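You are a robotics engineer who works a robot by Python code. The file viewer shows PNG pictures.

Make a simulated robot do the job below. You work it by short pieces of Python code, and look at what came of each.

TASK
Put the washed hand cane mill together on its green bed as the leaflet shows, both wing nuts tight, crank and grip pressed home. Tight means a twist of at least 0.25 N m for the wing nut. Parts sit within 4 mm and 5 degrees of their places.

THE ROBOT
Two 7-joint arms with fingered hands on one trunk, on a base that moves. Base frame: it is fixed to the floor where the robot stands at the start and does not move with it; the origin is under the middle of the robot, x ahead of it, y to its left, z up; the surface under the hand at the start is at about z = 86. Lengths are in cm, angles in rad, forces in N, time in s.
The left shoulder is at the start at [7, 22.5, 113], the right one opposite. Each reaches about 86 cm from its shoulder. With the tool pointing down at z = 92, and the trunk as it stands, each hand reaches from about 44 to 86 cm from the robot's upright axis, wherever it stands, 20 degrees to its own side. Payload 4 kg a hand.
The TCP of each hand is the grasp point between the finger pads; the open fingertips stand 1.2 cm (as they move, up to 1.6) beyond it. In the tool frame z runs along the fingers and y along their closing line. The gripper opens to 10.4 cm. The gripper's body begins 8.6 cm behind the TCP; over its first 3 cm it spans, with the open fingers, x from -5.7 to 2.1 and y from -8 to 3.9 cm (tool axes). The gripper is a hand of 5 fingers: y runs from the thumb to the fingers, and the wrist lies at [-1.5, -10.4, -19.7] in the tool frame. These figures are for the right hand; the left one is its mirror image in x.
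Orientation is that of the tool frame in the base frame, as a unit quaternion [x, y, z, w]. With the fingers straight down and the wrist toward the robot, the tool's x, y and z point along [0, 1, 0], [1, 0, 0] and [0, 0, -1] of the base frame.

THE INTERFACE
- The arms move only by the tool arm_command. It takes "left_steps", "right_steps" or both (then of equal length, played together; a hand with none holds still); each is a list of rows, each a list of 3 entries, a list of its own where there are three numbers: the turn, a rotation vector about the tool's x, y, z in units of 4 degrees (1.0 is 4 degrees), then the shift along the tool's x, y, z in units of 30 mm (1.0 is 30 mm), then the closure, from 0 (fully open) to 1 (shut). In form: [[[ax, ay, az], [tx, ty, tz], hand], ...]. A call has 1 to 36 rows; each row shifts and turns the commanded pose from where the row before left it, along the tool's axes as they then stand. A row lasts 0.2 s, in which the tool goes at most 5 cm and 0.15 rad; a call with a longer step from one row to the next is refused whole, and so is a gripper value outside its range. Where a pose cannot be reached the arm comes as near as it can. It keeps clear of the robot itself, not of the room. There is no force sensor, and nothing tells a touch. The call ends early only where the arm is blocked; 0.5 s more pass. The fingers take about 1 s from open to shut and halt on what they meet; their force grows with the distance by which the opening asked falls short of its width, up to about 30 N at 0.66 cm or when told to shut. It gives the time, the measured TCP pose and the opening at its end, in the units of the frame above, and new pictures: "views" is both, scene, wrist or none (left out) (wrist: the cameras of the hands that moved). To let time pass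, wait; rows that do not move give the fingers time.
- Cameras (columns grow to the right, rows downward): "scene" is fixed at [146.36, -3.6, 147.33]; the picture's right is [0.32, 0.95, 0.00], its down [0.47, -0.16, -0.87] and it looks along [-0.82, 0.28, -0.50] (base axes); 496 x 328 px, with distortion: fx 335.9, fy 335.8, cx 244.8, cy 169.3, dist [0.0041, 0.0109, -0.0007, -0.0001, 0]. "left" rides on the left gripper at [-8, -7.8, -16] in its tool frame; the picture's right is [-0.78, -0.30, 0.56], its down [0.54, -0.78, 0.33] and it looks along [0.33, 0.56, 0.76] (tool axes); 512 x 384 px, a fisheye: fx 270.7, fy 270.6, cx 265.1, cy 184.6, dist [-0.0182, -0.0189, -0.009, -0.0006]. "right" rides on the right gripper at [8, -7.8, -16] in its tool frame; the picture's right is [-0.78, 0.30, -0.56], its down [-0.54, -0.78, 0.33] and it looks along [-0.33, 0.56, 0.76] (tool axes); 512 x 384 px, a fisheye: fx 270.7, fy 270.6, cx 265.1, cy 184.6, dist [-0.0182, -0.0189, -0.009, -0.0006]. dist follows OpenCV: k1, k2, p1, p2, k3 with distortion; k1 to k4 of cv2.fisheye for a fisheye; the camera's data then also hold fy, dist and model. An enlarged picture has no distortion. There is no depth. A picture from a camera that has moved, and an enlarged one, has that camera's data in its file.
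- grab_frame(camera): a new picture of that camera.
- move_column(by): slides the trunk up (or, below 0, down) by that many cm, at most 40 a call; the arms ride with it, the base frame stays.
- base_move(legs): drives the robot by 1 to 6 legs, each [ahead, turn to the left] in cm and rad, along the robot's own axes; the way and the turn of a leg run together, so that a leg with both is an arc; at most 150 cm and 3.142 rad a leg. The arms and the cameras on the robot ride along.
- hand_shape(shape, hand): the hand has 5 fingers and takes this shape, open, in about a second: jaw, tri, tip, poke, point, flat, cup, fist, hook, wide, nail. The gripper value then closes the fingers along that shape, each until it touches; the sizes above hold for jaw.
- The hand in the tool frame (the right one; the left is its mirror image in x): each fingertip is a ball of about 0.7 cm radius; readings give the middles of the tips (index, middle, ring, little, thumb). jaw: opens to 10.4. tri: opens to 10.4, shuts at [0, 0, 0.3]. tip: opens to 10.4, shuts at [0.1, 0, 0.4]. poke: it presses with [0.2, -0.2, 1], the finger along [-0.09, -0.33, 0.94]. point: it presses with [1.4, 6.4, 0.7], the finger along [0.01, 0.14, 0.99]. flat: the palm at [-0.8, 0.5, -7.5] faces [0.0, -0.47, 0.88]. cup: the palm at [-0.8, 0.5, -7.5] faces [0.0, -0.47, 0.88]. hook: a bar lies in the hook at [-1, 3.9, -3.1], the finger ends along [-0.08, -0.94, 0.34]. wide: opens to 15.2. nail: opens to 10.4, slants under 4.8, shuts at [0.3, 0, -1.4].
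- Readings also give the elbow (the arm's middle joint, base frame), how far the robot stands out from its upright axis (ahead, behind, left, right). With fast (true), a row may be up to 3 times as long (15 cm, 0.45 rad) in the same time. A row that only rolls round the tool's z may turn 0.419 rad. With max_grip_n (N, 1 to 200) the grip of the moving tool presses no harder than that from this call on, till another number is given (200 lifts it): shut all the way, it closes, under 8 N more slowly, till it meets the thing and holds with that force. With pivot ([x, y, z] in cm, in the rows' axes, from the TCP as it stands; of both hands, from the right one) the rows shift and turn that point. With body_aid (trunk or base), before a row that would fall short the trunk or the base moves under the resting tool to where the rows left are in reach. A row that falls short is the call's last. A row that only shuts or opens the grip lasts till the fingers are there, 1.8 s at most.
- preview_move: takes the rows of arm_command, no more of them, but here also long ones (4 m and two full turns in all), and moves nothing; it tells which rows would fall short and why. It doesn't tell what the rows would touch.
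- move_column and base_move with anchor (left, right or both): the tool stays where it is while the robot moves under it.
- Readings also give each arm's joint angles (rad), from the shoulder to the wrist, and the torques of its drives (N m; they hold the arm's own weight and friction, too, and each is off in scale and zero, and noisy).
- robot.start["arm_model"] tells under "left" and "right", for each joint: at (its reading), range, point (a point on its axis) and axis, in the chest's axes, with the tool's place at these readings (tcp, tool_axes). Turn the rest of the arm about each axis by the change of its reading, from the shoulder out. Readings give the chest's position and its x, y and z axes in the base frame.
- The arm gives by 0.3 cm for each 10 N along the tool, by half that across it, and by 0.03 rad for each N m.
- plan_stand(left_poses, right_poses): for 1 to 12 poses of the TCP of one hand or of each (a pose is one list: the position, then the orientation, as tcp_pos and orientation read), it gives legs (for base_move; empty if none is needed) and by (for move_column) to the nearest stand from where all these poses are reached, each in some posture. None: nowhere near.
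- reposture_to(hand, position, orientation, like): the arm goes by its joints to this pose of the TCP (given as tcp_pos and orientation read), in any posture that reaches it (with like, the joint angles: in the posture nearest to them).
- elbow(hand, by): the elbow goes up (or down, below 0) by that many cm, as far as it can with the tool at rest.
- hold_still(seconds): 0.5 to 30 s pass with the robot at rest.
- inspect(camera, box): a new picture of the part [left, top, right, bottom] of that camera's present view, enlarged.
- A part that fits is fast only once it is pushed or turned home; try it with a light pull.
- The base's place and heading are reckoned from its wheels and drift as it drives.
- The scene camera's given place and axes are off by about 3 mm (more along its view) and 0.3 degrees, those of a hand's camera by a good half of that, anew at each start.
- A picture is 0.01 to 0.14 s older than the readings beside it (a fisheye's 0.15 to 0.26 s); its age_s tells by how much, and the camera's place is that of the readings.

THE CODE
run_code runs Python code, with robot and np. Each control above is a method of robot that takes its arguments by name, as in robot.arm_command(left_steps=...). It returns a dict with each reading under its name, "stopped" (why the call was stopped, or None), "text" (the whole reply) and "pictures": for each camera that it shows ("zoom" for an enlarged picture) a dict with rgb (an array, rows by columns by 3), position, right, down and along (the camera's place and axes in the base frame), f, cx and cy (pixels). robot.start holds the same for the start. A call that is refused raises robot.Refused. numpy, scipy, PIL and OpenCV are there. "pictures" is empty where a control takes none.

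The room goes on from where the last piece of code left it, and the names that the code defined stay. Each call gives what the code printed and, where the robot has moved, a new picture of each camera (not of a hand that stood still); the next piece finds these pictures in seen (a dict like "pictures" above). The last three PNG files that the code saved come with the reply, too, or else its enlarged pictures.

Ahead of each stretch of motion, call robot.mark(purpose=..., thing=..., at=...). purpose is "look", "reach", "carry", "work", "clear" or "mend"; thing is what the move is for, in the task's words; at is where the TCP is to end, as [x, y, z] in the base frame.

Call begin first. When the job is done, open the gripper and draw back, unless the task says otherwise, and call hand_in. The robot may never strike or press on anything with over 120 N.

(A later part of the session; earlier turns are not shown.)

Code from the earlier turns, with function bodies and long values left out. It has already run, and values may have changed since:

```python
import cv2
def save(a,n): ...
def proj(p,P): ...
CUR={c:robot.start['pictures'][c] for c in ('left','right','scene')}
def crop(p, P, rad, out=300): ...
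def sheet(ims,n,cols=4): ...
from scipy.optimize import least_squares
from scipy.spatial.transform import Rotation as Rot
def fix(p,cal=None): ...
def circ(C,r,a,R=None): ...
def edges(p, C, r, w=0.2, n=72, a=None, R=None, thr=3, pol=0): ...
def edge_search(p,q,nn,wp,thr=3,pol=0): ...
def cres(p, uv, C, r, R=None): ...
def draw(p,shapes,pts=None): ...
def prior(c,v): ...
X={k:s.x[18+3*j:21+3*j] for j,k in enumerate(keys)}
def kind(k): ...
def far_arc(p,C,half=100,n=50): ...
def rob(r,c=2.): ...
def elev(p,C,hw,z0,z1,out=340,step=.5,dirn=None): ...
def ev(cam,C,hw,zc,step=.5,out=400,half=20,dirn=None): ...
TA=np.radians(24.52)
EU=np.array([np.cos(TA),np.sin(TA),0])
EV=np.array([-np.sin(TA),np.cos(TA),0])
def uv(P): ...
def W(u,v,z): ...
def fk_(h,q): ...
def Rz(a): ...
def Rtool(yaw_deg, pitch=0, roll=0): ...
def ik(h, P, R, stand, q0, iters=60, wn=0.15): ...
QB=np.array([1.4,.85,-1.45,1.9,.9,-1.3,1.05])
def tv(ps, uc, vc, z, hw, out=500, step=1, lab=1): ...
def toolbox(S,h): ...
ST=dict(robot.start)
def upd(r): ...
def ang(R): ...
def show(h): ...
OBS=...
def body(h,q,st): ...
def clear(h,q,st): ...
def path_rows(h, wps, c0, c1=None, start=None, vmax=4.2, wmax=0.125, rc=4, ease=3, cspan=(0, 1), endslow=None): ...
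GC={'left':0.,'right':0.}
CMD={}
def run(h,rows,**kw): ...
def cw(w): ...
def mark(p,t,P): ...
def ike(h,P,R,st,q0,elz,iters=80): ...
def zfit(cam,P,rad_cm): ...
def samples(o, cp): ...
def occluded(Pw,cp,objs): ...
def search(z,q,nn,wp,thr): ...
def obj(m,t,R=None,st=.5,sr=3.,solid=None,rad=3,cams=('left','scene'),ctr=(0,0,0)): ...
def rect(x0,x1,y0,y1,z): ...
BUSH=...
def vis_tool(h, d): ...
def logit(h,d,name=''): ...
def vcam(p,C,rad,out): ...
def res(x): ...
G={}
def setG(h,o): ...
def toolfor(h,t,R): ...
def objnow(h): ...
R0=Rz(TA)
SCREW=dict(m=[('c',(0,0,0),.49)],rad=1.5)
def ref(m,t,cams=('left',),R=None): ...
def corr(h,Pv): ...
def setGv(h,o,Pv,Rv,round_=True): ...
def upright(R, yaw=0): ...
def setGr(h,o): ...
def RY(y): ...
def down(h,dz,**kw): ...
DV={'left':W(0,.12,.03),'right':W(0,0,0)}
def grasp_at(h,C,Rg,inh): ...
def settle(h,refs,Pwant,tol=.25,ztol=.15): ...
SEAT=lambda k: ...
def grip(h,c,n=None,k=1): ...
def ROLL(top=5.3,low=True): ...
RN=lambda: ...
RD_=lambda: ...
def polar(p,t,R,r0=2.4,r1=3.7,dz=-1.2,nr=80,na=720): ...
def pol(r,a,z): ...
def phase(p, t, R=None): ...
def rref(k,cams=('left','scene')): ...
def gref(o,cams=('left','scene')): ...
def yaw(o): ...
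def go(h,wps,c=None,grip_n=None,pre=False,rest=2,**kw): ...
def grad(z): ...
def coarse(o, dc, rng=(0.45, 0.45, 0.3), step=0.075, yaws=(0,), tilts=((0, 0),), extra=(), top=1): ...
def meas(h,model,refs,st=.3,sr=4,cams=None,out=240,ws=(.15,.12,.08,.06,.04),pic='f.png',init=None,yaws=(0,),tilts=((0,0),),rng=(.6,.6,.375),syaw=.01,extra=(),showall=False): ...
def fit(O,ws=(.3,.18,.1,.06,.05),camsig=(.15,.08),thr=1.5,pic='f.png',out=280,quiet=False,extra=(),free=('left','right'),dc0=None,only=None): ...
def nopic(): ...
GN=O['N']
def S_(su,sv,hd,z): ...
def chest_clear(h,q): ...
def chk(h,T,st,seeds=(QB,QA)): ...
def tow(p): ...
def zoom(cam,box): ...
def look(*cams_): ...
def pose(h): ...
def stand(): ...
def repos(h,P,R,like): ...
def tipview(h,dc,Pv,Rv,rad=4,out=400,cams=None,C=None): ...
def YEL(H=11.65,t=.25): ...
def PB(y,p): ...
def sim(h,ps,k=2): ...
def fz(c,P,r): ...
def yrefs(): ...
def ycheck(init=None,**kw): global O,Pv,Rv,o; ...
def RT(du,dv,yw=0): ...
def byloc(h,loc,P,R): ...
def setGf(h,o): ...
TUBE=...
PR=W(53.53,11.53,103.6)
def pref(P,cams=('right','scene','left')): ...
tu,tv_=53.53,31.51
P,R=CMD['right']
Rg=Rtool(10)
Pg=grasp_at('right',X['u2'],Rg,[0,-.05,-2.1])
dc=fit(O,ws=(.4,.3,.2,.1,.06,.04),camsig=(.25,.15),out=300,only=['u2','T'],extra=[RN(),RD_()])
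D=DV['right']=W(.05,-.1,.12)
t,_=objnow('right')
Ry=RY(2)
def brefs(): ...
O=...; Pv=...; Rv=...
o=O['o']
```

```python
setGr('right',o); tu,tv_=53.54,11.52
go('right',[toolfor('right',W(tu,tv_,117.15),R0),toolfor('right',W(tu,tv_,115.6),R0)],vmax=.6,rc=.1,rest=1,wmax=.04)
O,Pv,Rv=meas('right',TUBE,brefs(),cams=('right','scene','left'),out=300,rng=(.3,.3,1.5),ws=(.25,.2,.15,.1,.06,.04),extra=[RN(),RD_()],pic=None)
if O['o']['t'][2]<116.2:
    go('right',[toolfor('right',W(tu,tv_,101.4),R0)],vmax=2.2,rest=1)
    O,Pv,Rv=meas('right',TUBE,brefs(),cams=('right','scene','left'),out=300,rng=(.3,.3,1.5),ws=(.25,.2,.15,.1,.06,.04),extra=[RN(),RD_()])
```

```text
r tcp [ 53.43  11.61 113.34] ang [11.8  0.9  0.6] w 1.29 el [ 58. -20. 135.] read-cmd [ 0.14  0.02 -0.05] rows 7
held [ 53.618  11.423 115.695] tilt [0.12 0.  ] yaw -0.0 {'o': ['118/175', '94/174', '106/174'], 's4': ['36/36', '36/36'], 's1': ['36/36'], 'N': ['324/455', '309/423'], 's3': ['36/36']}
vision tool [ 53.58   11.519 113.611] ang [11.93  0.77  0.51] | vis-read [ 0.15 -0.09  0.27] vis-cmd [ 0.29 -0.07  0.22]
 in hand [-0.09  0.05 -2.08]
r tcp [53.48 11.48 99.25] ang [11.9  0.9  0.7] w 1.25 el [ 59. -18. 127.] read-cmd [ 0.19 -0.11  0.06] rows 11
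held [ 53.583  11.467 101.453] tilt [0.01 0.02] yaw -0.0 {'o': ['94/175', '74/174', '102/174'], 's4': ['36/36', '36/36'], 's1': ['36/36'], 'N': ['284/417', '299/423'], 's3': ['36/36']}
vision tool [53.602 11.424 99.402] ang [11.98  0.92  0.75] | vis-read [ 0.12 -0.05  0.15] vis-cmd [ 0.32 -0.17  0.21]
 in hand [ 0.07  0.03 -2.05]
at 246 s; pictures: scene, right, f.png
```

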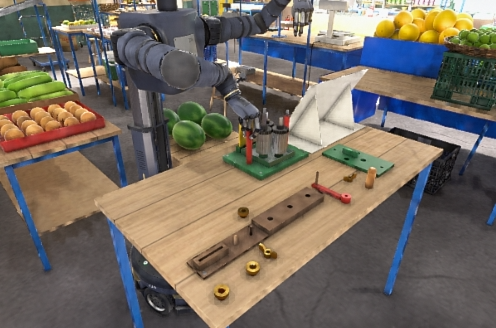

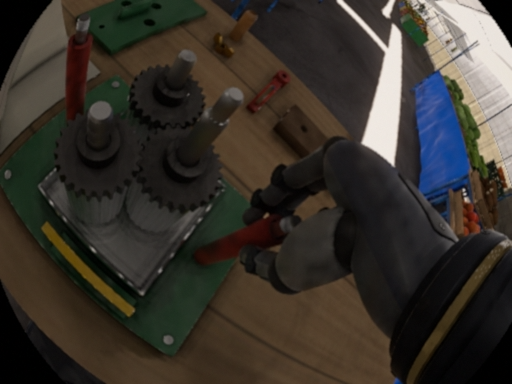

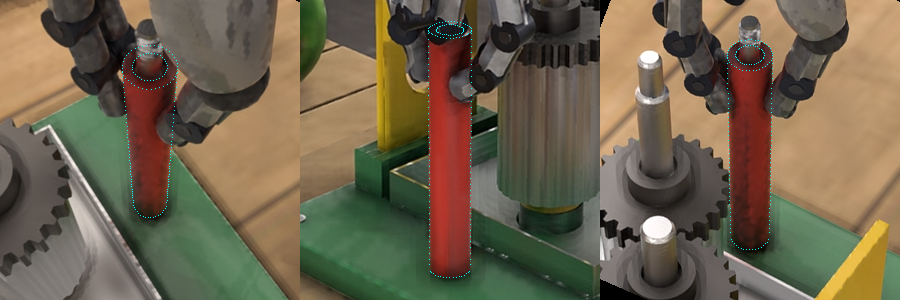

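```python
mark('clear','red tube',CMD['right'][0]+[0,0,10])
grip('right',cw(3.2))
for k in('u1','u2'): OBS.pop(k,None)
OBS['grip']=((90.1,32.1),93.6,1.3)
print(uv(np.array([*stand()[:2],0])),np.degrees(stand()[2]-TA),stand()[3],ST['right_joint angles'])
def scan(h,P,st,y0,pitch=0,seed=QB):
    q0,err,mg,pts=ik(h,W(*P),Rtool(y0,pitch),st,seed); out=[]
    for sg in(-1,1):
        q=q0; y=y0
        while abs(y-y0)<300:
            q2,err,mg,pts=ik(h,W(*P),Rtool(y+sg*10,pitch),st,q,iters=25)
            if err>.1 or mg.min()<.08 or chest_clear(h,q2)<1 or np.abs(q2-q).max()>.8: break
            q=q2; y+=sg*10
        out.append((y,int(mg.argmin()+1)))
    return out
S5=lambda z:S_(18.9,7.6,30,z)
chk('right',[('top',(76,46,88.7),90),('top',(76,46,88.7),(90,8)),('n1',(83.7,30.9,88),40),('ck',(89.5,19.2,88),45),('grip',(90,32,92),40),('b6',(91.4,-32.8,88),-10),('b2',(73.5,-9.8,88),0)],S5(122),(QB,))
chk('right',[('topb',(53.5,23,104),0),('topbh',(53.5,23,110),0),('N',(49.8,23.7,103.4),30),('N',(49.8,23.7,103.4),70),('D',(53.5,19,108),60),('ckb',(53.5,19,108),135),('gripb',(53.5,7.8,116),110),('b2',(73.5,-9.8,88),0),('b6',(91.4,-32.8,88),-10)],S5(134),(QB,))
for z in(134,143):
    print(z,'R',scan('right',(53.5,11.5,104),S5(z),110),'L',scan('right',(53.5,31.5,104),S5(z),80),'left R',scan('left',(53.5,11.5,104),S5(z),-30),'left L',scan('left',(53.5,31.5,104),S5(z),-30))
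nopic()
```

```text
r grip w 3.18 tips [[0.93, 2.33, 0.33], [-0.8, 2.34, 0.44], [-0.01, -2.41, 0.26]] read-cmd [-0.01 -0.13  0.05]
[11.848  4.325  0.   ] 20.0114917884547 127.55000000000001 [1.576, 0.511, -1.923, 2.323, 0.724, -1.602, 2.058]
top 90  | e0.0 mg0.42(j2) postR 6 ch21 el[ 63   8 112]
top (90, 8)  | e0.0 mg0.52(j2) postR 7 ch21 el[ 64   5 110]
n1 40  | e0.0 mg0.89(j2) grip 4 ch24 el[ 67  -6 111]
ck 45  | e0.0 mg1.16(j2) grip 11 ch27 el[ 67 -15 112]
grip 40  | e0.0 mg0.79(j2) grip 4 ch24 el[ 68  -3 113]
b6 -10  | e0.0 mg0.96(j2) postR 26 ch34 el[ 53 -37 122]
b2 0  | e0.0 mg0.24(j4) postR 15 ch22 el[ 53 -37 122]
topb 0  | e0.0 mg0.20(j6) D 3 ch10 el[ 67   4 134]
topbh 0  | e0.0 mg0.25(j4) D 8 ch10 el[ 65   4 143]
N 30  | e0.0 mg0.16(j4) D 3 ch6 el[ 67   1 127]
N 70  | e0.0 mg0.11(j4) D 2 ch8 el[ 66 -11 121]
D 60  | e1.6 mg0.00(j4) D 6 ch10 el[ 67 -16 126]
ckb 135  | e0.0 mg0.36(j4) D 6 ch15 el[ 67 -18 126]
gripb 110  | e0.6 mg0.00(j4) D 18 ch9 el[ 59 -32 133]
b2 0  | e0.0 mg0.50(j4) postR 15 ch22 el[ 56 -34 127]
b6 -10  | e0.0 mg1.03(j4) postR 34 ch33 el[ 57 -33 128]
134 R [(110, 4), (310, 7)] L [(-30, 7), (280, 7)] left R [(-180, 2), (40, 2)] left L [(-220, 7), (90, 7)]
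143 R [(70, 4), (320, 7)] L [(20, 6), (270, 7)] left R [(-170, 2), (30, 2)] left L [(-220, 7), (50, 6)]
at 248 s; pictures: scene, right, f.png
```

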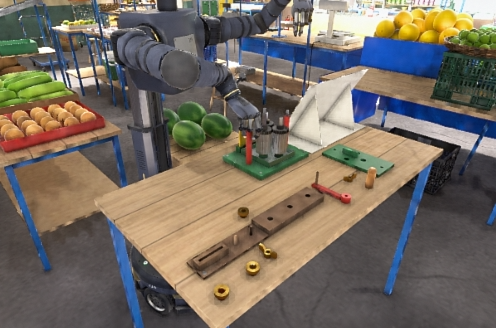

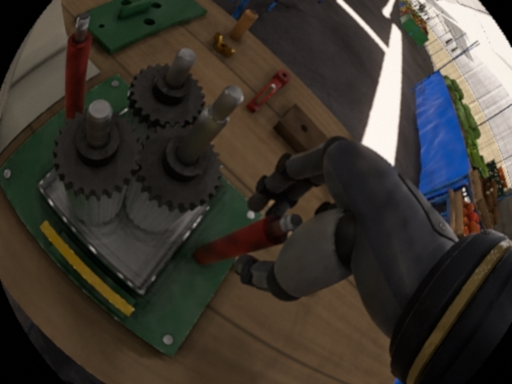

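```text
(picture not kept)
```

```python
S6=lambda z,hd=42:S_(11.85,4.33,hd,z)
print(119); chk('right',[('top',(76,46,88.7),(90,12)),('top',(76,46,88.7),(90,18)),('topb',(53.5,23,104),(0,12)),('topb',(53.5,23,104),(0,18)),('topbh',(53.5,23,110),(0,15)),('n1',(83.7,30.9,88),40),('ck',(89.5,19.2,88),45),('grip',(90,32,92),40)],S6(119),(QB,))
print(128); chk('right',[('topb',(53.5,23,104),(0,15)),('N',(49.8,23.7,103.4),0),('N',(49.8,23.7,103.4),30),('D',(53.5,19,108),20),('ckb',(53.5,19,108),135),('gripb',(53.5,7.8,116),120),('b2',(73.5,-9.8,88),0),('b6',(91.4,-32.8,88),-10),('n2',(89.6,-16.3,88),0),('n1',(83.7,30.9,88),40),('ck',(89.5,19.2,88),45),('grip',(90,32,92),40)],S6(128),(QB,))
for z in(128,138):
    print(z,'R',scan('right',(53.5,11.5,104),S6(z),130),scan('right',(53.5,11.5,104),S6(z),0),'L',scan('right',(53.5,31.5,104),S6(z),80))
nopic()
```

```text
119
top (90, 12)  | e0.0 mg0.66(j4) postR 3 ch23 el[ 60   6 108]
top (90, 18)  | e0.0 mg0.73(j4) postR 4 ch23 el[ 60   4 106]
topb (0, 12)  | e0.0 mg0.22(j4) D 3 ch13 el[ 58   2 136]
topb (0, 18)  | e0.0 mg0.21(j4) D 3 ch12 el[ 57   5 137]
topbh (0, 15)  | e0.0 mg0.25(j4) D 8 ch12 el[ 56   0 141]
n1 40  | e0.0 mg1.05(j6) grip 4 ch27 el[ 64  -5 110]
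ck 45  | e0.0 mg1.14(j4) grip 11 ch29 el[ 64 -13 111]
grip 40  | e0.0 mg0.77(j4) grip 4 ch26 el[ 64   0 113]
128
topb (0, 15)  | e0.0 mg0.13(j6) D 3 ch13 el[ 61   7 136]
N 0  | e0.0 mg0.26(j4) D 4 ch14 el[ 62   4 135]
N 30  | e0.0 mg0.12(j4) D 3 ch12 el[ 65  -3 128]
D 20  | e0.0 mg0.04(j4) D 6 ch12 el[ 65  -9 133]
ckb 135  | e0.0 mg0.44(j4) D 6 ch20 el[ 63 -18 124]
gripb 120  | e0.0 mg0.21(j4) D 18 ch17 el[ 56 -30 129]
b2 0  | e0.0 mg0.48(j4) postR 15 ch28 el[ 54 -32 129]
b6 -10  | e0.0 mg0.95(j4) postR 31 ch34 el[ 56 -31 126]
n2 0  | e0.0 mg1.07(j2) postR 31 ch34 el[ 56 -30 125]
n1 40  | e0.0 mg0.99(j4) grip 4 ch25 el[ 62  -3 115]
ck 45  | e0.0 mg0.97(j4) grip 11 ch28 el[ 63 -11 117]
grip 40  | e0.0 mg0.58(j4) grip 4 ch24 el[ 62   2 118]
128 R [(100, 4), (290, 7)] [(0, 4), (0, 4)] L [(-40, 7), (240, 6)]
138 R [(80, 4), (300, 7)] [(0, 6), (0, 4)] L [(-40, 7), (270, 7)]
at 248 s; pictures: f.png
```

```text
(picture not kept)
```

```python
def about_base(P,R,deg):
    c=np.array([*stand()[:2],0]); M=Rz(np.radians(deg)); return (c+M@(P-c),M@R)
def turn(deg,fwd=0,**kw):
    s0=stand(); r=upd(robot.base_move(legs=[[fwd,float(np.radians(deg))]],**kw)); s1=stand(); M=Rz(s1[2]-s0[2])
    for h in('left','right'):
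        if kw.get('anchor')!=h: CMD[h]=(np.array([*s1[:2],0])+M@(CMD[h][0]-np.array([*s0[:2],0])),M@CMD[h][1])
    P,R=pose('right'); print('stand',uv(np.array([*s1[:2],s1[3]])),np.degrees(s1[2]-TA).round(1),'tcp',uv(P),ang(R).round(1),'read-cmd',uv(P-CMD['right'][0]).round(2),r['stopped'])
P,R=CMD['right']; Pg=W(76.0,46.0,88.65); Rg=Rtool(90); mark('reach','top plate',Pg)
Pp,Rp=about_base(Pg+[0,0,12],Rg,-32)
wp=[(np.r_[P[:2],107],R),(W(64,9,107),Rtool(25)),(Pp,Rp)]
ps=go('right',wp,pre=True); sim('right',ps)
go('right',wp,c=cw(3.4),rc=2.5,rest=0)
turn(32)
upd(robot.hold_still(seconds=.5))
look('right','scene')
PH=[(0,10,.6),(0,-10,.6),(0,-2.5,1.15),(3.697,2.195,1.15),(-3.697,2.195,1.15)]
TOP=dict(m=[('c',(x,y,0),r) for x,y,r in PH]+rect(-6.05,6.05,-12,12,0),rad=13,solid=[('box',(-.62,-.1,0),(.62,6.6,2.3))])
TP0=W(77.5,45.98,87.3)
ims=[]
for c,P in[('right',W(67.5,45.9,87.3)),('right',W(75.3,49.65,87.3)),('right',W(80,46.05,87.3)),('scene',W(80,46.05,87.3))]:
    im=crop(fix(zfit(c,P,3)),P,3,200).copy(); cv2.drawMarker(im,(100,100),(0,255,255),0,10,1); ims.append(im)
sheet(ims,'f.png')
```

```text
16 every row is in reach
min margin (np.float64(0.15), np.int64(4), array([ 54.,  12., 105.])) min clearance ('postR', np.float64(2.4), array([ 53.,  12., 100.])) end q [ 1.46  0.61 -1.6   0.9   1.85 -0.85 -0.49] el [ 58. -21. 124.]
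r tcp [ 88.29   5.66 100.71] ang [57.9 -0.1  0.3] w 3.31 el [ 58. -21. 125.] read-cmd [-0.04 -0.01  0.06] rows 14
stand [ 11.86    4.374 128.01 ] 51.9 tcp [ 76.216  46.005 100.61 ] [89.8  0.   0. ] read-cmd [ 0.03  0.06 -0.04] None
at 254 s; pictures: scene, right, left, f.png
```

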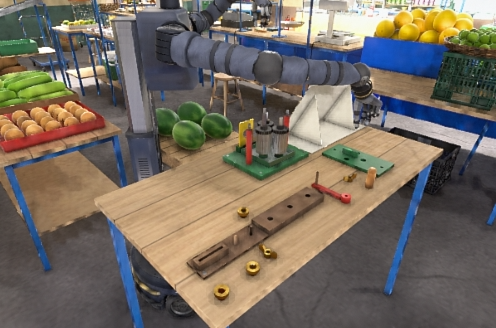

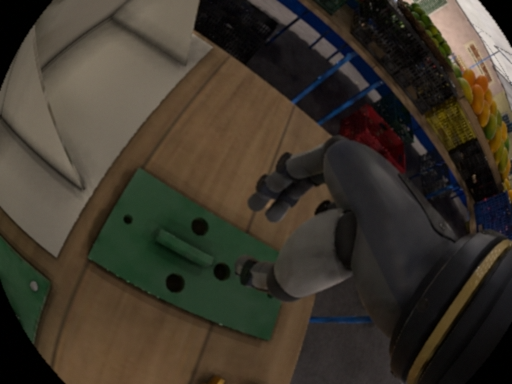

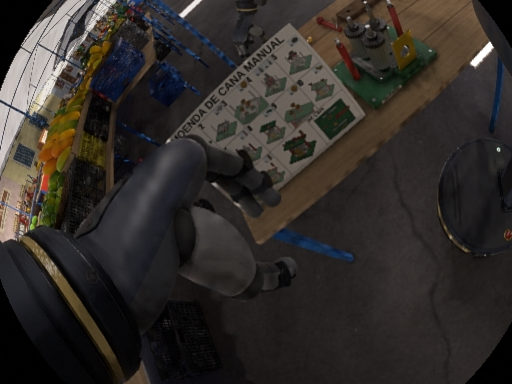

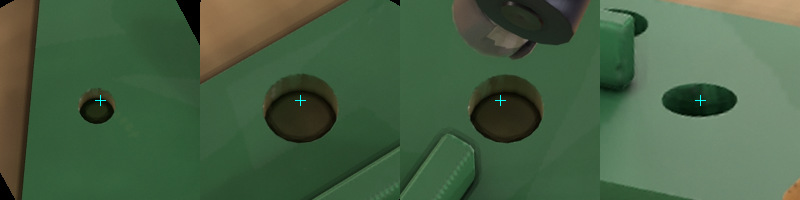

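```python
def rfit(p,C,r):
    uvp=edges(p,C,r,.15); s=least_squares(lambda x:cres(p,uvp,np.r_[x[:2],C[2]],x[2]),np.r_[C[:2],r],loss='cauchy',f_scale=.02); return uv(np.r_[s.x[:2],C[2]]).round(2),s.x[2].round(3)
for P,r in[(W(67.5,45.9,87.3),.56),(W(87.5,46.05,87.3),.56),(W(80,46.05,87.3),1.14),(W(75.35,42.25,87.3),1.14)]: print(rfit(fix(zfit('scene',P,2)),P,r))
PH=[(0,10,.55),(0,-10,.55),(0,-2.5,1.14),(3.697,2.195,1.14),(-3.697,2.195,1.14)]
TOP=dict(m=[('c',(x,y,0),r) for x,y,r in PH]+rect(-6.05,6.05,-12,12,0),rad=13,solid=[('box',(-.62,-.1,0),(.62,6.6,2.3))])
O={'T':obj(TOP,TP0,RY(90.4),st=(.2,.2,.003),sr=(.01,.01,1),cams=('right','scene')),'s1':ref(SCREW,X['s1'],('right',))}
dc=fit(O,ws=(.4,.3,.2,.1,.06,.04),camsig=(.3,.3),out=520,only=['T']); Pv,Rv=logit('right',dc['right']); TP=O['T']
p=fix(fix(zfit('right',W(74,46,89),5)),dc['right'])
save(np.hstack([tv(p,74.3,46,89.6,4.5,400,.5),ev('scene',W(74.3,45.36,0),4.5,88.5,.5,400,30,EU)]),'g.png')
```

```text
(array([67.49, 45.94, 87.3 ]), np.float64(0.538))
(array([87.47, 46.1 , 87.3 ]), np.float64(0.546))
(array([79.98, 46.05, 87.3 ]), np.float64(1.121))
(array([75.31, 42.3 , 87.3 ]), np.float64(1.122))
T [77.439 46.011 87.3  ] tilt [-0.01  0.02] yaw 90.54 {'right': '187/407', 'scene': '258/380'}
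s1 {'right': '36/36'}  cam right [ 0.43  0.25 -0.18] [ 0.04 -0.03 -0.08]
vision tool [ 76.196  46.13  100.782] ang [90.1   0.17  0.4 ] | vis-read [-0.    0.14  0.17] vis-cmd [0.01 0.19 0.13]
at 254 s; pictures: f.png, g.png
```

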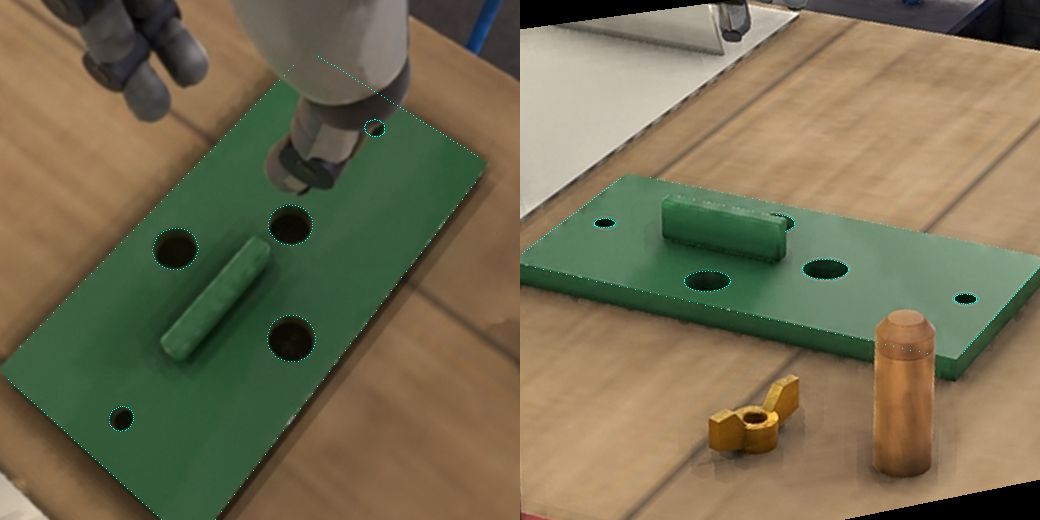

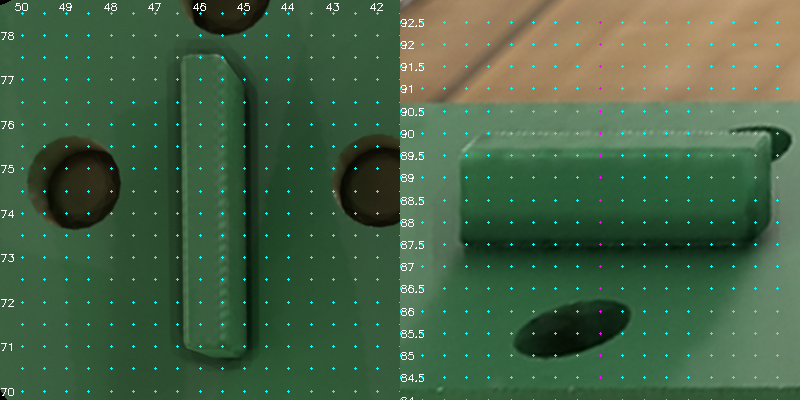

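```python
PH=[(0,10,.545),(0,-10,.545),(0,-2.5,1.125),(3.72,2.17,1.125),(-3.72,2.17,1.125)]
TOP=dict(m=[('c',(x,y,0),r) for x,y,r in PH]+rect(-6.05,6.05,-12,12,0),rad=13,solid=[('box',(-.5,-.15,0),(.5,6.55,2.2))])
DV['right']=Pv-CMD['right'][0]; Rg=Rtool(90.3)
Pg=W(76.0,46.15,88.65)-DV['right']
go('right',[(Pg,Rg)],endslow=.5)
look('right','scene')
O={'T':obj(TOP,TP['t'],TP['R'],st=.003,sr=.01,cams=('right',))}
dc=fit(O,ws=(.3,.2,.1,.06,.04),camsig=(.3,.2),pic=None); Pv,Rv=logit('right',dc['right']); print(Rv.T@(TP['t']-Pv))
sheet(tipview('right',dc,Pv,Rv,4,350),'f.png',2)
```

```text
r tcp [75.99 46.05 88.72] ang [90.4 -0.2  0.2] w 3.32 el [ 62.  10. 118.] read-cmd [-0.01  0.09  0.2 ] rows 9
T {'right': '204/407'}  cam right [ 0.25 -0.19 -0.44] [ 0.22 -0.19 -0.  ]
vision tool [75.988 46.324 88.901] ang [90.93 -0.18  0.1 ] | vis-read [0.   0.27 0.18] vis-cmd [-0.01  0.36  0.38]
[-1.452 -0.339  1.596]
at 256 s; pictures: scene, right, f.png
```

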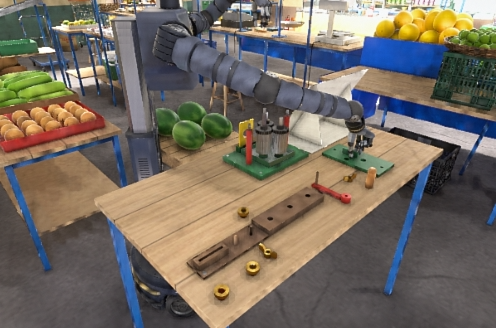

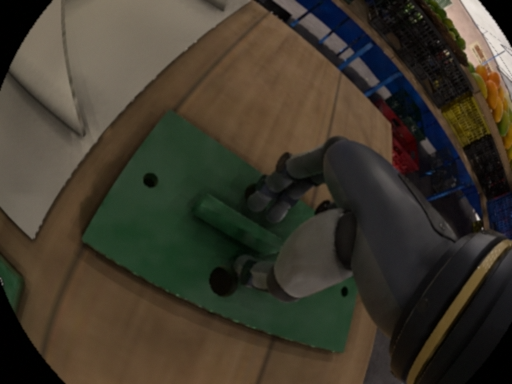

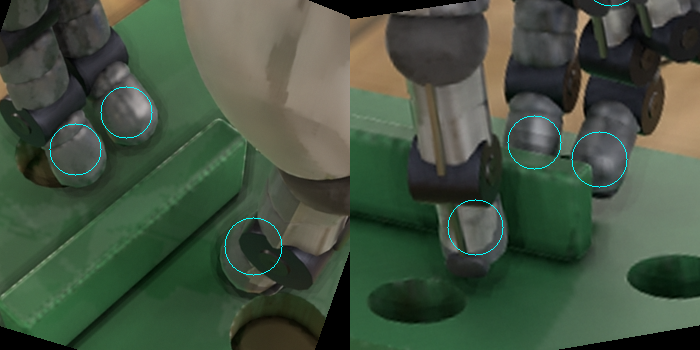

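```python
setGf('right',TP)
grip('right',1.,25,k=2)
mark('carry','top plate',W(53.5,23,104))
down('right',-9,vmax=2.2)
O,Pv,Rv=meas('right',TOP,{'s1':ref(SCREW,X['s1'],('right',))},out=500,syaw=3,tilts=[(a,b) for a in(-4,-2,0,2,4,6) for b in(-4,-2,0,2,4)],yaws=(-3,0,3),rng=(.3,.3,.3),ws=(.4,.3,.2,.1,.06,.04))
print(ST['right_fingertips'])
```

```text
r grip w 0.29 tips [[0.52, 0.7, 0.41], [-0.87, 0.72, 0.27], [-0.07, -1.19, 0.37]] read-cmd [-0.01  0.07  0.18]
r tcp [75.89 46.1  97.58] ang [90.4 -0.3  0.1] w 0.0 el [ 65.   7. 123.] read-cmd [-0.1   0.13  0.06] rows 9
held [77.452 45.833 96.33 ] tilt [2.15 6.88] yaw 95.6 {'o': ['59/404', '61/350'], 's1': ['36/36']}
vision tool [75.838 46.037 97.598] ang [89.72 -0.32  0.33] | vis-read [-0.06 -0.06  0.02] vis-cmd [-0.16  0.08  0.08]
 in hand [-1.62 -0.2   1.26]
[[1.13, 0.62, 0.36], [-0.66, 0.86, 0.39], [-2.4, -0.51, -6.52], [-3.71, -0.62, -7.12], [-0.12, -1.07, 0.3]]
at 261 s; pictures: scene, right, f.png
```

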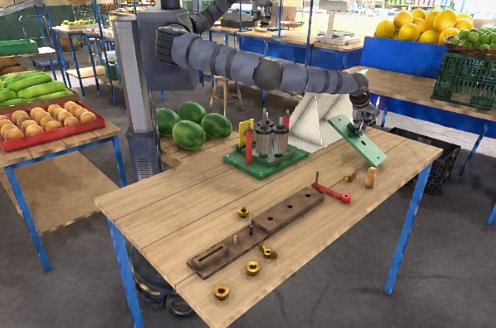

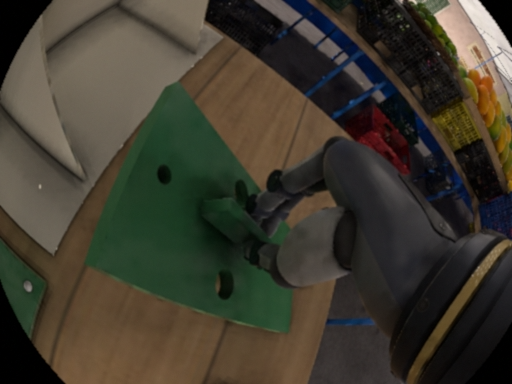

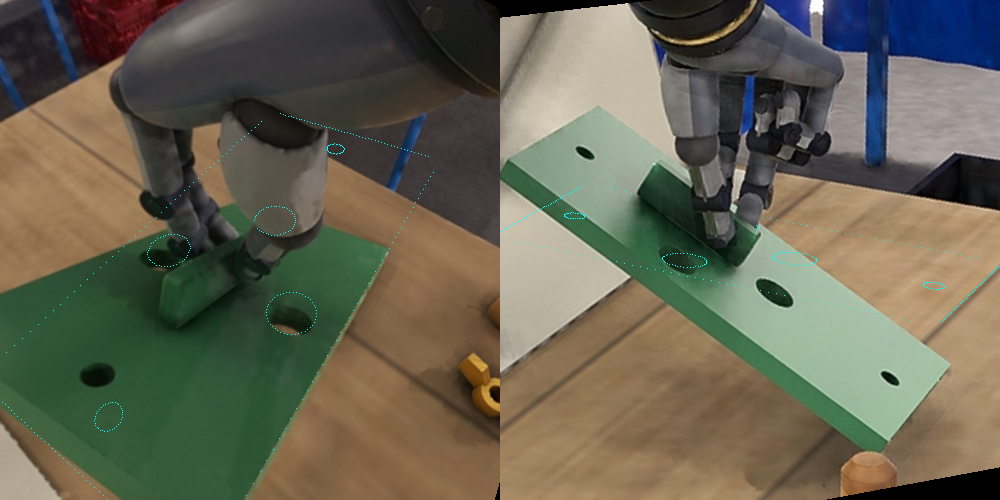

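```python
tq_loaded=np.array(ST['right_joint torques']); print(tq_loaded,ST['right_joint angles'])
o=O['o']; C=o['t']+o['R']@o['ctr']; vr=vcam(fix(o['z']['right']),C,13,500); vs=vcam(fix(o['z']['scene']),C,13,500)
def res(x):
    R=Rot.from_rotvec(x[3:]).as_matrix()@RY(90); H=np.array([[a,b,0] for a,b,r in PH])@R.T+x[:3]
    return np.r_[(proj(vr,H[[0,4,3]])-[[97,375],[288,318],[165,257]]).ravel(),(proj(vs,H[[0,1,2,4]])-[[85,153],[390,378],[275,292],[185,262]]).ravel()]
s=least_squares(res,np.r_[W(76.6,46,95.6),EV*.55]); print(s.fun.round(0))
O,Pv,Rv=meas('right',TOP,{'s1':ref(SCREW,X['s1'],('right',))},out=400,syaw=3,init=(s.x[:3],Rot.from_rotvec(s.x[3:]).as_matrix()@RY(90)),rng=(.15,.15,.15),ws=(.4,.3,.2,.1,.06,.04))
o=O['o']; print([uv(o['t']+o['R']@np.array(c)).round(2) for c in([6.05,-12,-1.2],[-6.05,-12,-1.2],[6.05,12,-1.2],[-6.05,12,-1.2])])
print('tips on plate',[(o['R'].T@(Pv+Rv@np.array(t)-[0,0,.15]-o['t'])).round(2) for t in np.array(ST['right_fingertips'])[[0,1,4]]])
```

```text
[26.47  0.16  6.73  3.59  0.71  1.56  0.01] [1.384, 0.585, -1.553, 0.862, 1.831, -0.822, -0.539]
[-0. -1.  3. -2. -3. -1. -1.  0.  2.  1.  1.  2. -4. -0.]
held [76.864 45.673 95.355] tilt [28.87  8.02] yaw 98.6 {'o': ['206/391', '185/362'], 's1': ['36/36']}
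vision tool [75.967 45.871 97.94 ] ang [89.1  -0.01  0.63] | vis-read [ 0.07 -0.22  0.36] vis-cmd [-0.03 -0.09  0.42]
 in hand [-0.9  -0.21  2.58]
[array([85.56, 52.55, 87.67]), array([87.37, 40.62, 88.56]), array([ 65.15,  50.39, 100.1 ]), array([ 66.96,  38.46, 100.99])]
tips on plate [array([0.98, 2.72, 0.88]), array([0.92, 1.16, 1.79]), array([-0.9 ,  1.85,  1.29])]
at 261 s; pictures: f.png
```

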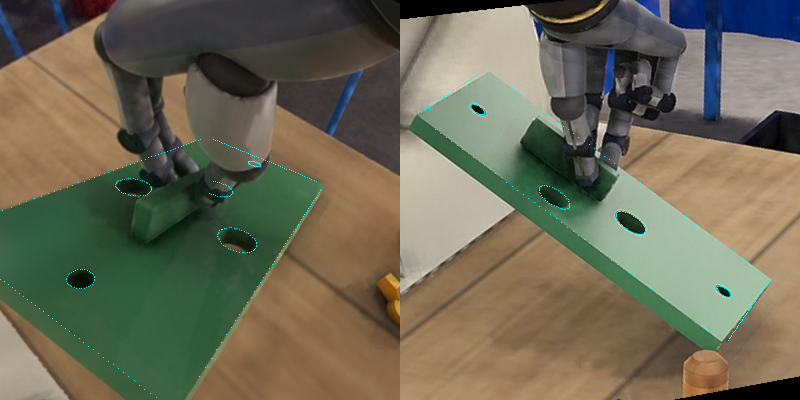

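```python
mark('mend','top plate',W(75.8,46,88.9))
P,R=CMD['right']; R2=Rz(np.radians(-6))@R; wp=[]
for a in(39.2,32,25,18,10.2):
    wp.append((W(89.6-14.07*np.cos(np.radians(a)),46.0,86.1+14.07*np.sin(np.radians(a))+.32),R2))
go('right',wp,vmax=1.5,rc=.5)
O,Pv,Rv=meas('right',TOP,{},out=400,syaw=3,init=(W(77.5,46,87.3),RY(91)),yaws=(-6,-3,0,3,6),rng=(.9,.9,.15),ws=(.4,.3,.2,.1,.06,.04))
o=O['o']; print([uv(o['t']+o['R']@np.array(c)).round(2) for c in([6.05,-12,-1.2],[-6.05,-12,-1.2],[6.05,12,-1.2],[-6.05,12,-1.2])],ST['right_fingertips'])
```

```text
r tcp [75.77 46.14 89.27] ang [83.7  0.1  0.1] w 0.04 el [ 63.   9. 119.] read-cmd [0.02 0.14 0.36] rows 12
held [76.94  45.879 87.199] tilt [0.1  0.23] yaw 77.2 {'o': ['70/407', '292/391']}
vision tool [76.002 46.669 88.878] ang [82.87  0.62  0.67] | vis-read [ 0.23  0.53 -0.39] vis-cmd [ 0.25  0.67 -0.03]
 in hand [-1.01 -0.69  1.68]
[array([89.98, 49.11, 85.96]), array([87.3 , 37.31, 86.01]), array([66.58, 54.44, 85.98]), array([63.89, 42.64, 86.04])] [[1.28, 0.7, 0.42], [-0.71, 0.56, 0.25], [-2.4, -0.51, -6.52], [-3.71, -0.62, -7.12], [0.45, -1.26, 0.29]]
at 264 s; pictures: scene, right, f.png
```

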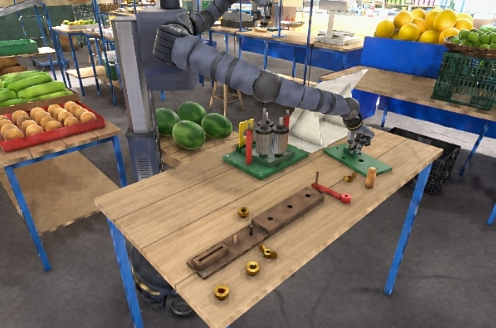

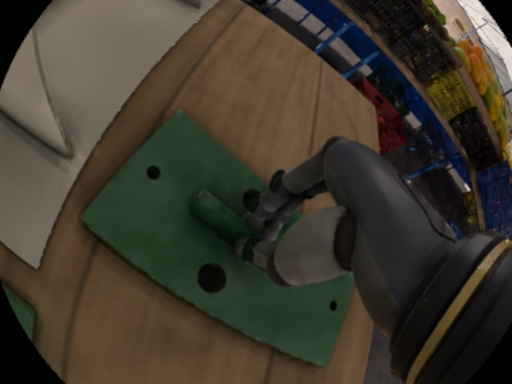

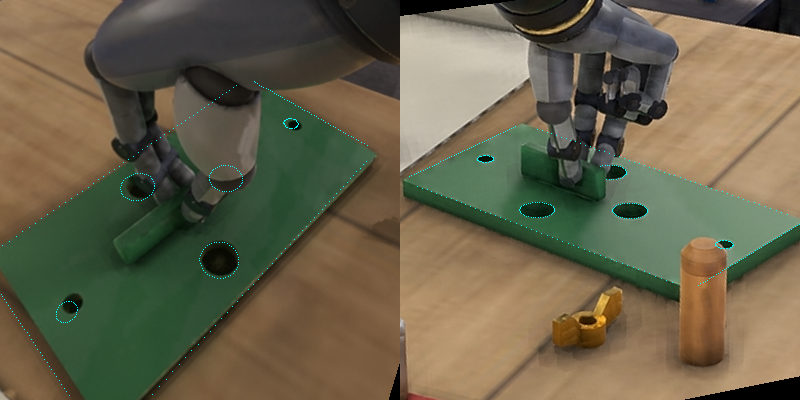

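```python
grip('right',cw(3.0))
TPt=W(76.94,45.88,87.3); TPR=RY(77.2); Rg=Rtool(77.2)
Ph=TPt+TPR@[0.15,0.4,6.2]
go('right',[(CMD['right'][0]+[0,0,2.5],CMD['right'][1]),(Ph,Rg)],rest=0,rc=1.2,vmax=2.5)
upd(robot.hand_shape(shape='tip',hand='right')); GC['right']=0; print(ST['right_fingertips'],ST['right_joint torques'],ST['right_joint angles'])
look('right','scene')
O={'T':obj(TOP,TPt,TPR,st=(.3,.3,.003),sr=(.01,.01,2),cams=('right','scene')),'s1':ref(SCREW,X['s1'],('right',))}
dc=fit(O,ws=(.4,.3,.2,.1,.06,.04),camsig=(.3,.3),out=400,only=['T']); Pv,Rv=logit('right',dc['right']); TP=O['T']
sheet(tipview('right',dc,Pv,Rv,8,450,C=Pv+[0,0,2]),'g.png',2)
```

```text
r grip w 3.05 tips [[0.9, 2.17, 0.43], [-0.89, 2.24, 0.36], [0.01, -2.36, 0.29]] read-cmd [-0.07  0.05 -0.04]
r tcp [76.54 46.09 93.7 ] ang [77.  -0.1  0. ] w 3.05 el [ 64.   8. 122.] read-cmd [-0.04 -0.03  0.2 ] rows 5
[[0.16, 5.65, 0.28], [-1.02, -0.42, -4.4], [-2.49, -0.62, -5.5], [-3.64, -0.79, -6.28], [-0.01, -5.87, 0.13]] [20.18, 0.08, 3.91, 2.52, 0.1, 0.77, -0.07] [1.358, 0.569, -1.672, 0.887, 1.679, -0.651, -0.18]
T [77.021 45.661 87.3  ] tilt [-0.    0.02] yaw 77.54 {'right': '194/407', 'scene': '291/390'}
s1 {'right': '36/36'}  cam right [ 0.37 -0.1  -0.31] [ 0.11 -0.12 -0.13]
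vision tool [76.453 46.292 93.874] ang [77.4   0.01  0.13] | vis-read [-0.06  0.17  0.21] vis-cmd [-0.13  0.18  0.37]
at 269 s; pictures: scene, right, f.png, g.png
```

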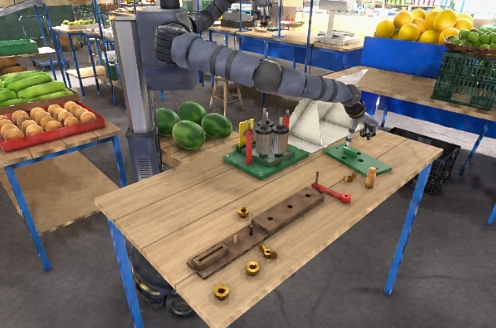

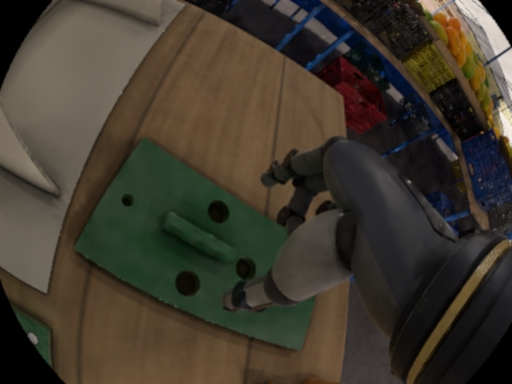

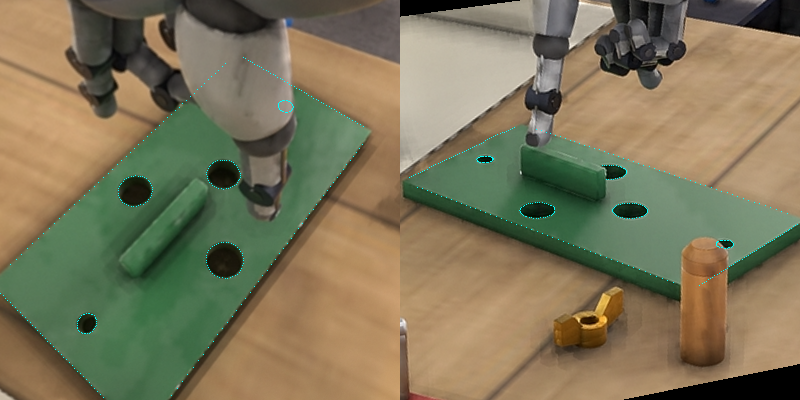

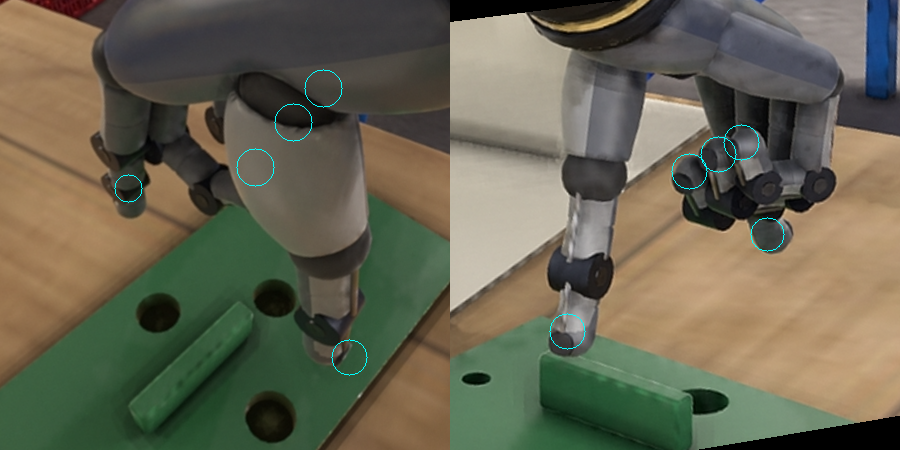

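```python
Rg=Rtool(77.5); Pg=TP['t']+TP['R']@[0.15,0.35,1.3]
print(Rtool(0,0,20)[:,2]@EV)
for roll,pitch in((0,0),(20,0),(30,0)):
    Rf=Rtool(0,pitch,roll)
    wp=[(Pg,Rg),(Pg+[0,0,14],Rg),(W(70,27,112),Rtool(35,0,roll/2)),(W(53.7,22,112.5),Rf),(W(53.7,22,103.9),Rf)]
    rows,ps=path_rows('right',wp,0,start=CMD['right'],vmax=4.8,wmax=.14,ease=1.5)
    print(roll,len(rows),robot.preview_move(right_steps=rows[:36])['text'][:330].replace('\n',' ').split('right fingertips')[0]); sim('right',ps)
    q,err,mg,pts=ik('right',*wp[-1],stand(),QB); print('  best',err.round(1),mg.min().round(2),mg.argmin()+1,q.round(2),uv(pts[3]).round(0))
nopic()
```

```text
0.34202014332566866
0 17 every row is in reach 
min margin (np.float64(0.05), np.int64(6), array([ 54.,  22., 110.])) min clearance ('D', np.float64(2.1), array([ 54.,  22., 104.])) end q [ 1.68  0.81 -1.88  2.41  1.07 -1.88  2.49] el [ 66.   1. 130.]
  best 0.0 0.1 4 [ 1.75  0.79 -1.95  2.41  1.09 -1.84  2.51] [ 66.   1. 132.]
20 17 right hand would fall short: row 14, 15 (row 14: joint 4 at its end (1 is at the shoulder); short by 2.2 cm and 0.087 rad; the last pose is in reach with the trunk moved by 10.0 cm; with body_aid the robot looks for a place from which the rows are in reach) 
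min margin (np.float64(0.0), np.int64(4), array([ 56.,  23., 112.])) min clearance ('D', np.float64(-0.1), array([ 54.,  22., 104.])) end q [ 1.53  1.02 -1.84  2.51  0.66 -1.79  2.6 ] el [ 67.  -6. 127.]
  best 5.6 0.0 4 [ 1.15  1.04 -1.44  2.51  0.57 -1.91  2.42] [ 66.  -8. 121.]
30 18 right hand would fall short: row 14, 15, 16 (row 14: joint 4 at its end (1 is at the shoulder); short by 1.1 cm and 0.035 rad; the last pose is in reach with the trunk moved by 10.0 cm; with body_aid the robot looks for a place from which the rows are in reach) 
min margin (np.float64(0.0), np.int64(4), array([ 59.,  24., 112.])) min clearance ('D', np.float64(-0.8), array([ 54.,  22., 104.])) end q [ 1.4   1.14 -1.84  2.51  0.39 -1.71  2.64] el [ 66. -10. 125.]
  best 10.5 0.0 4 [ 0.72  1.11 -1.12  2.51  0.29 -1.81  2.35] [ 64. -13. 117.]
at 269 s; pictures: scene, f.png
```

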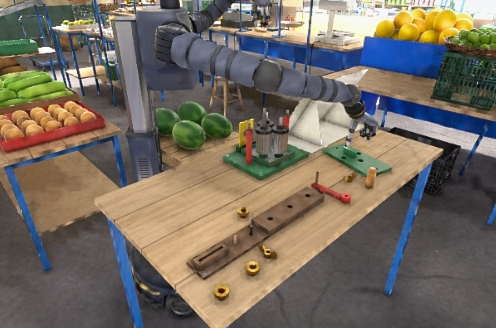

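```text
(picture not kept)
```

```python
for roll,pitch in((-12,0),(-22,0)):
    Rf=Rtool(0,pitch,roll)
    wp=[(Pg,Rg),(Pg+[0,0,14],Rg),(W(70,27,112),Rtool(35,0,roll/2)),(W(53.7,22,112.5),Rf),(W(53.7,22,103.9),Rf)]
    rows,ps=path_rows('right',wp,0,start=CMD['right'],vmax=4.8,wmax=.14,ease=1.5)
    print(roll,len(rows),robot.preview_move(right_steps=rows[:36])['text'][:330].replace('\n',' ').split('right fingertips')[0]); sim('right',ps)
nopic()
```

```text
-12 17 every row is in reach 
min margin (np.float64(0.0), np.int64(6), array([ 56.,  23., 112.])) min clearance ('D', np.float64(2.9), array([ 54.,  22., 104.])) end q [ 1.75  0.69 -1.94  2.28  1.26 -1.92  2.4 ] el [ 65.   5. 132.]
-22 18 every row is in reach 
min margin (np.float64(0.0), np.int64(6), array([ 55.,  23., 112.])) min clearance ('D', np.float64(3.6), array([ 54.,  22., 104.])) end q [ 1.82  0.57 -2.04  2.16  1.41 -1.9   2.32] el [ 64.   8. 134.]
at 269 s; pictures: scene, f.png
```

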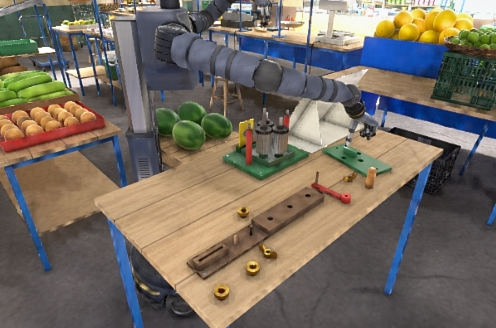

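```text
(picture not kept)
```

```python
mark('reach','top plate',Pg)
DV['right']=W(-.08,.12,.18)
go('right',[(Pg-DV['right'],Rg)],c=cw(2.0),vmax=1.2,cspan=(0,.75),rest=3)
look('right','scene')
O={'T':obj(TOP,TP['t'],TP['R'],st=.003,sr=.01,cams=('right',))}
dc=fit(O,ws=(.3,.2,.1,.06,.04),camsig=(.3,.2),pic=None); Pv,Rv=logit('right',dc['right'])
print('tips on plate',[(TP['R'].T@(Pv+Rv@np.array(t)-TP['t'])).round(2) for t in np.array(ST['right_fingertips'])[[0,4]]],ST['right_fingertips'])
ims=tipview('right',dc,Pv,Rv,3,450)
for im,c in zip(ims,('right','scene')):
    vc=vcam(fix(fix(CUR[c]),dc.get(c,np.zeros(6))),Pv,3,450)
    for x in(-.5,.5):
        for y,z in((-.15,0),(-.15,2.2),(.85,2.2),(.85,0)): u_,v_=proj(vc,TP['t']+TP['R']@[x,y,z])[0]; cv2.circle(im,(int(u_),int(v_)),2,(255,0,255),-1)
sheet(ims,'f.png',2)
```

```text
r tcp [76.81 45.75 88.53] ang [77.6  0.   0. ] w 2.08 el [ 63.   9. 119.] read-cmd [ 0.02 -0.02  0.11] rows 10
T {'right': '222/407'}  cam right [ 0.25 -0.03 -0.35] [-0.03 -0.22 -0.1 ]
vision tool [76.649 45.961 88.684] ang [78.03  0.11  0.03] | vis-read [-0.16  0.21  0.15] vis-cmd [-0.14  0.2   0.26]
tips on plate [array([2.04, 0.43, 1.01]), array([-1.64,  0.39,  1.09])] [[-0.01, 1.83, 0.38], [-0.86, -0.29, -4.68], [-2.48, -0.7, -5.57], [-3.64, -0.79, -6.28], [-0.02, -1.85, 0.29]]
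at 271 s; pictures: scene, right, f.png
```

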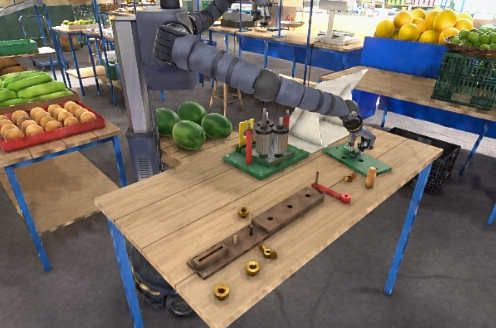

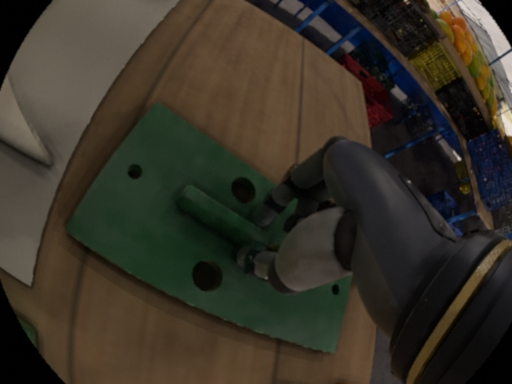

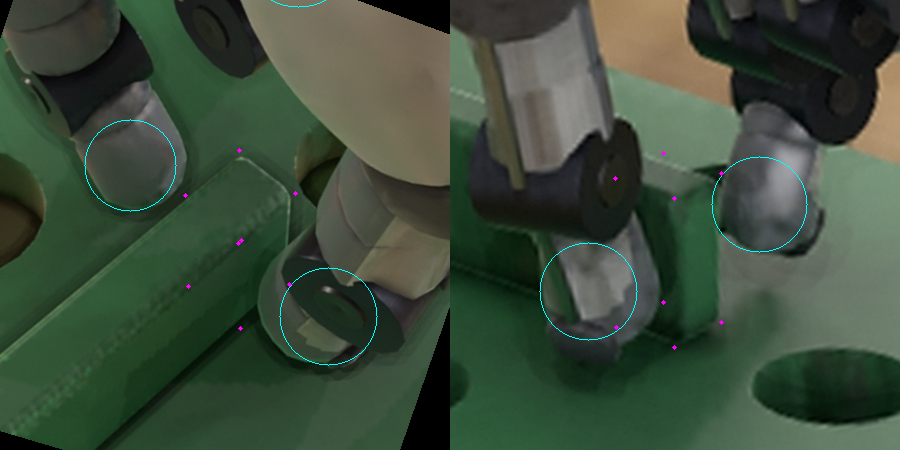

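```python
setGf('right',TP)
grip('right',1.,25)
mark('carry','top plate',W(53.7,22,104))
down('right',-4,vmax=2.2,rest=1)
def tmeas(refs,**kw):
    global O,o,Pv,Rv
    k=dict(out=430,syaw=3,tilts=[(0,0)],yaws=(0,),rng=(.3,.3,.3),ws=(.4,.3,.2,.1,.06,.04)); k.update(kw)
    O,Pv,Rv=meas('right',TOP,refs,**k); o=O['o']
    print('tips on plate',[(o['R'].T@(Pv+Rv@np.array(t)-o['t'])).round(2) for t in np.array(ST['right_fingertips'])[[0,4]]],np.array(ST['right_fingertips'])[[0,4]].tolist(),ST['clock'])
    print('holes R,D,L',[uv(o['t']+o['R']@[0,y,-1.2]).round(2) for y in(-10,-2.5,10)])
tmeas({'s1':ref(SCREW,X['s1'],('right',))},tilts=[(a,b) for a in(-3,0,3,6,9,12,15) for b in(-6,-3,0,3,6)],yaws=(-4,0,4),rng=(.45,.3,.3))
```

```text
r grip w 0.33 tips [[0.03, 0.62, 0.35], [-0.88, -0.3, -5.28], [-0.06, -1.2, 0.3]] read-cmd [ 0.02 -0.06  0.1 ]
r tcp [76.75 45.94 92.47] ang [77.6 -0.1  0. ] w 0.32 el [ 64.   8. 121.] read-cmd [-0.05  0.18  0.05] rows 6
held [76.983 45.782 91.099] tilt [2.41 0.75] yaw 81.2 {'o': ['244/407', '288/388'], 's1': ['36/36']}
vision tool [76.727 46.112 92.529] ang [77.98  0.18  0.31] | vis-read [-0.02  0.17  0.06] vis-cmd [-0.06  0.35  0.11]
 in hand [-0.32 -0.28  1.43]
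tips on plate [array([0.83, 0.52, 1.03]), array([-0.93,  0.35,  1.09])] [[0.21, 0.55, 0.4], [-0.06, -1.2, 0.3]] 275.3
holes R,D,L [array([86.81, 44.24, 89.5 ]), array([79.4 , 45.38, 89.8 ]), array([67.06, 47.3 , 90.3 ])]
at 275 s; pictures: scene, right, f.png
```

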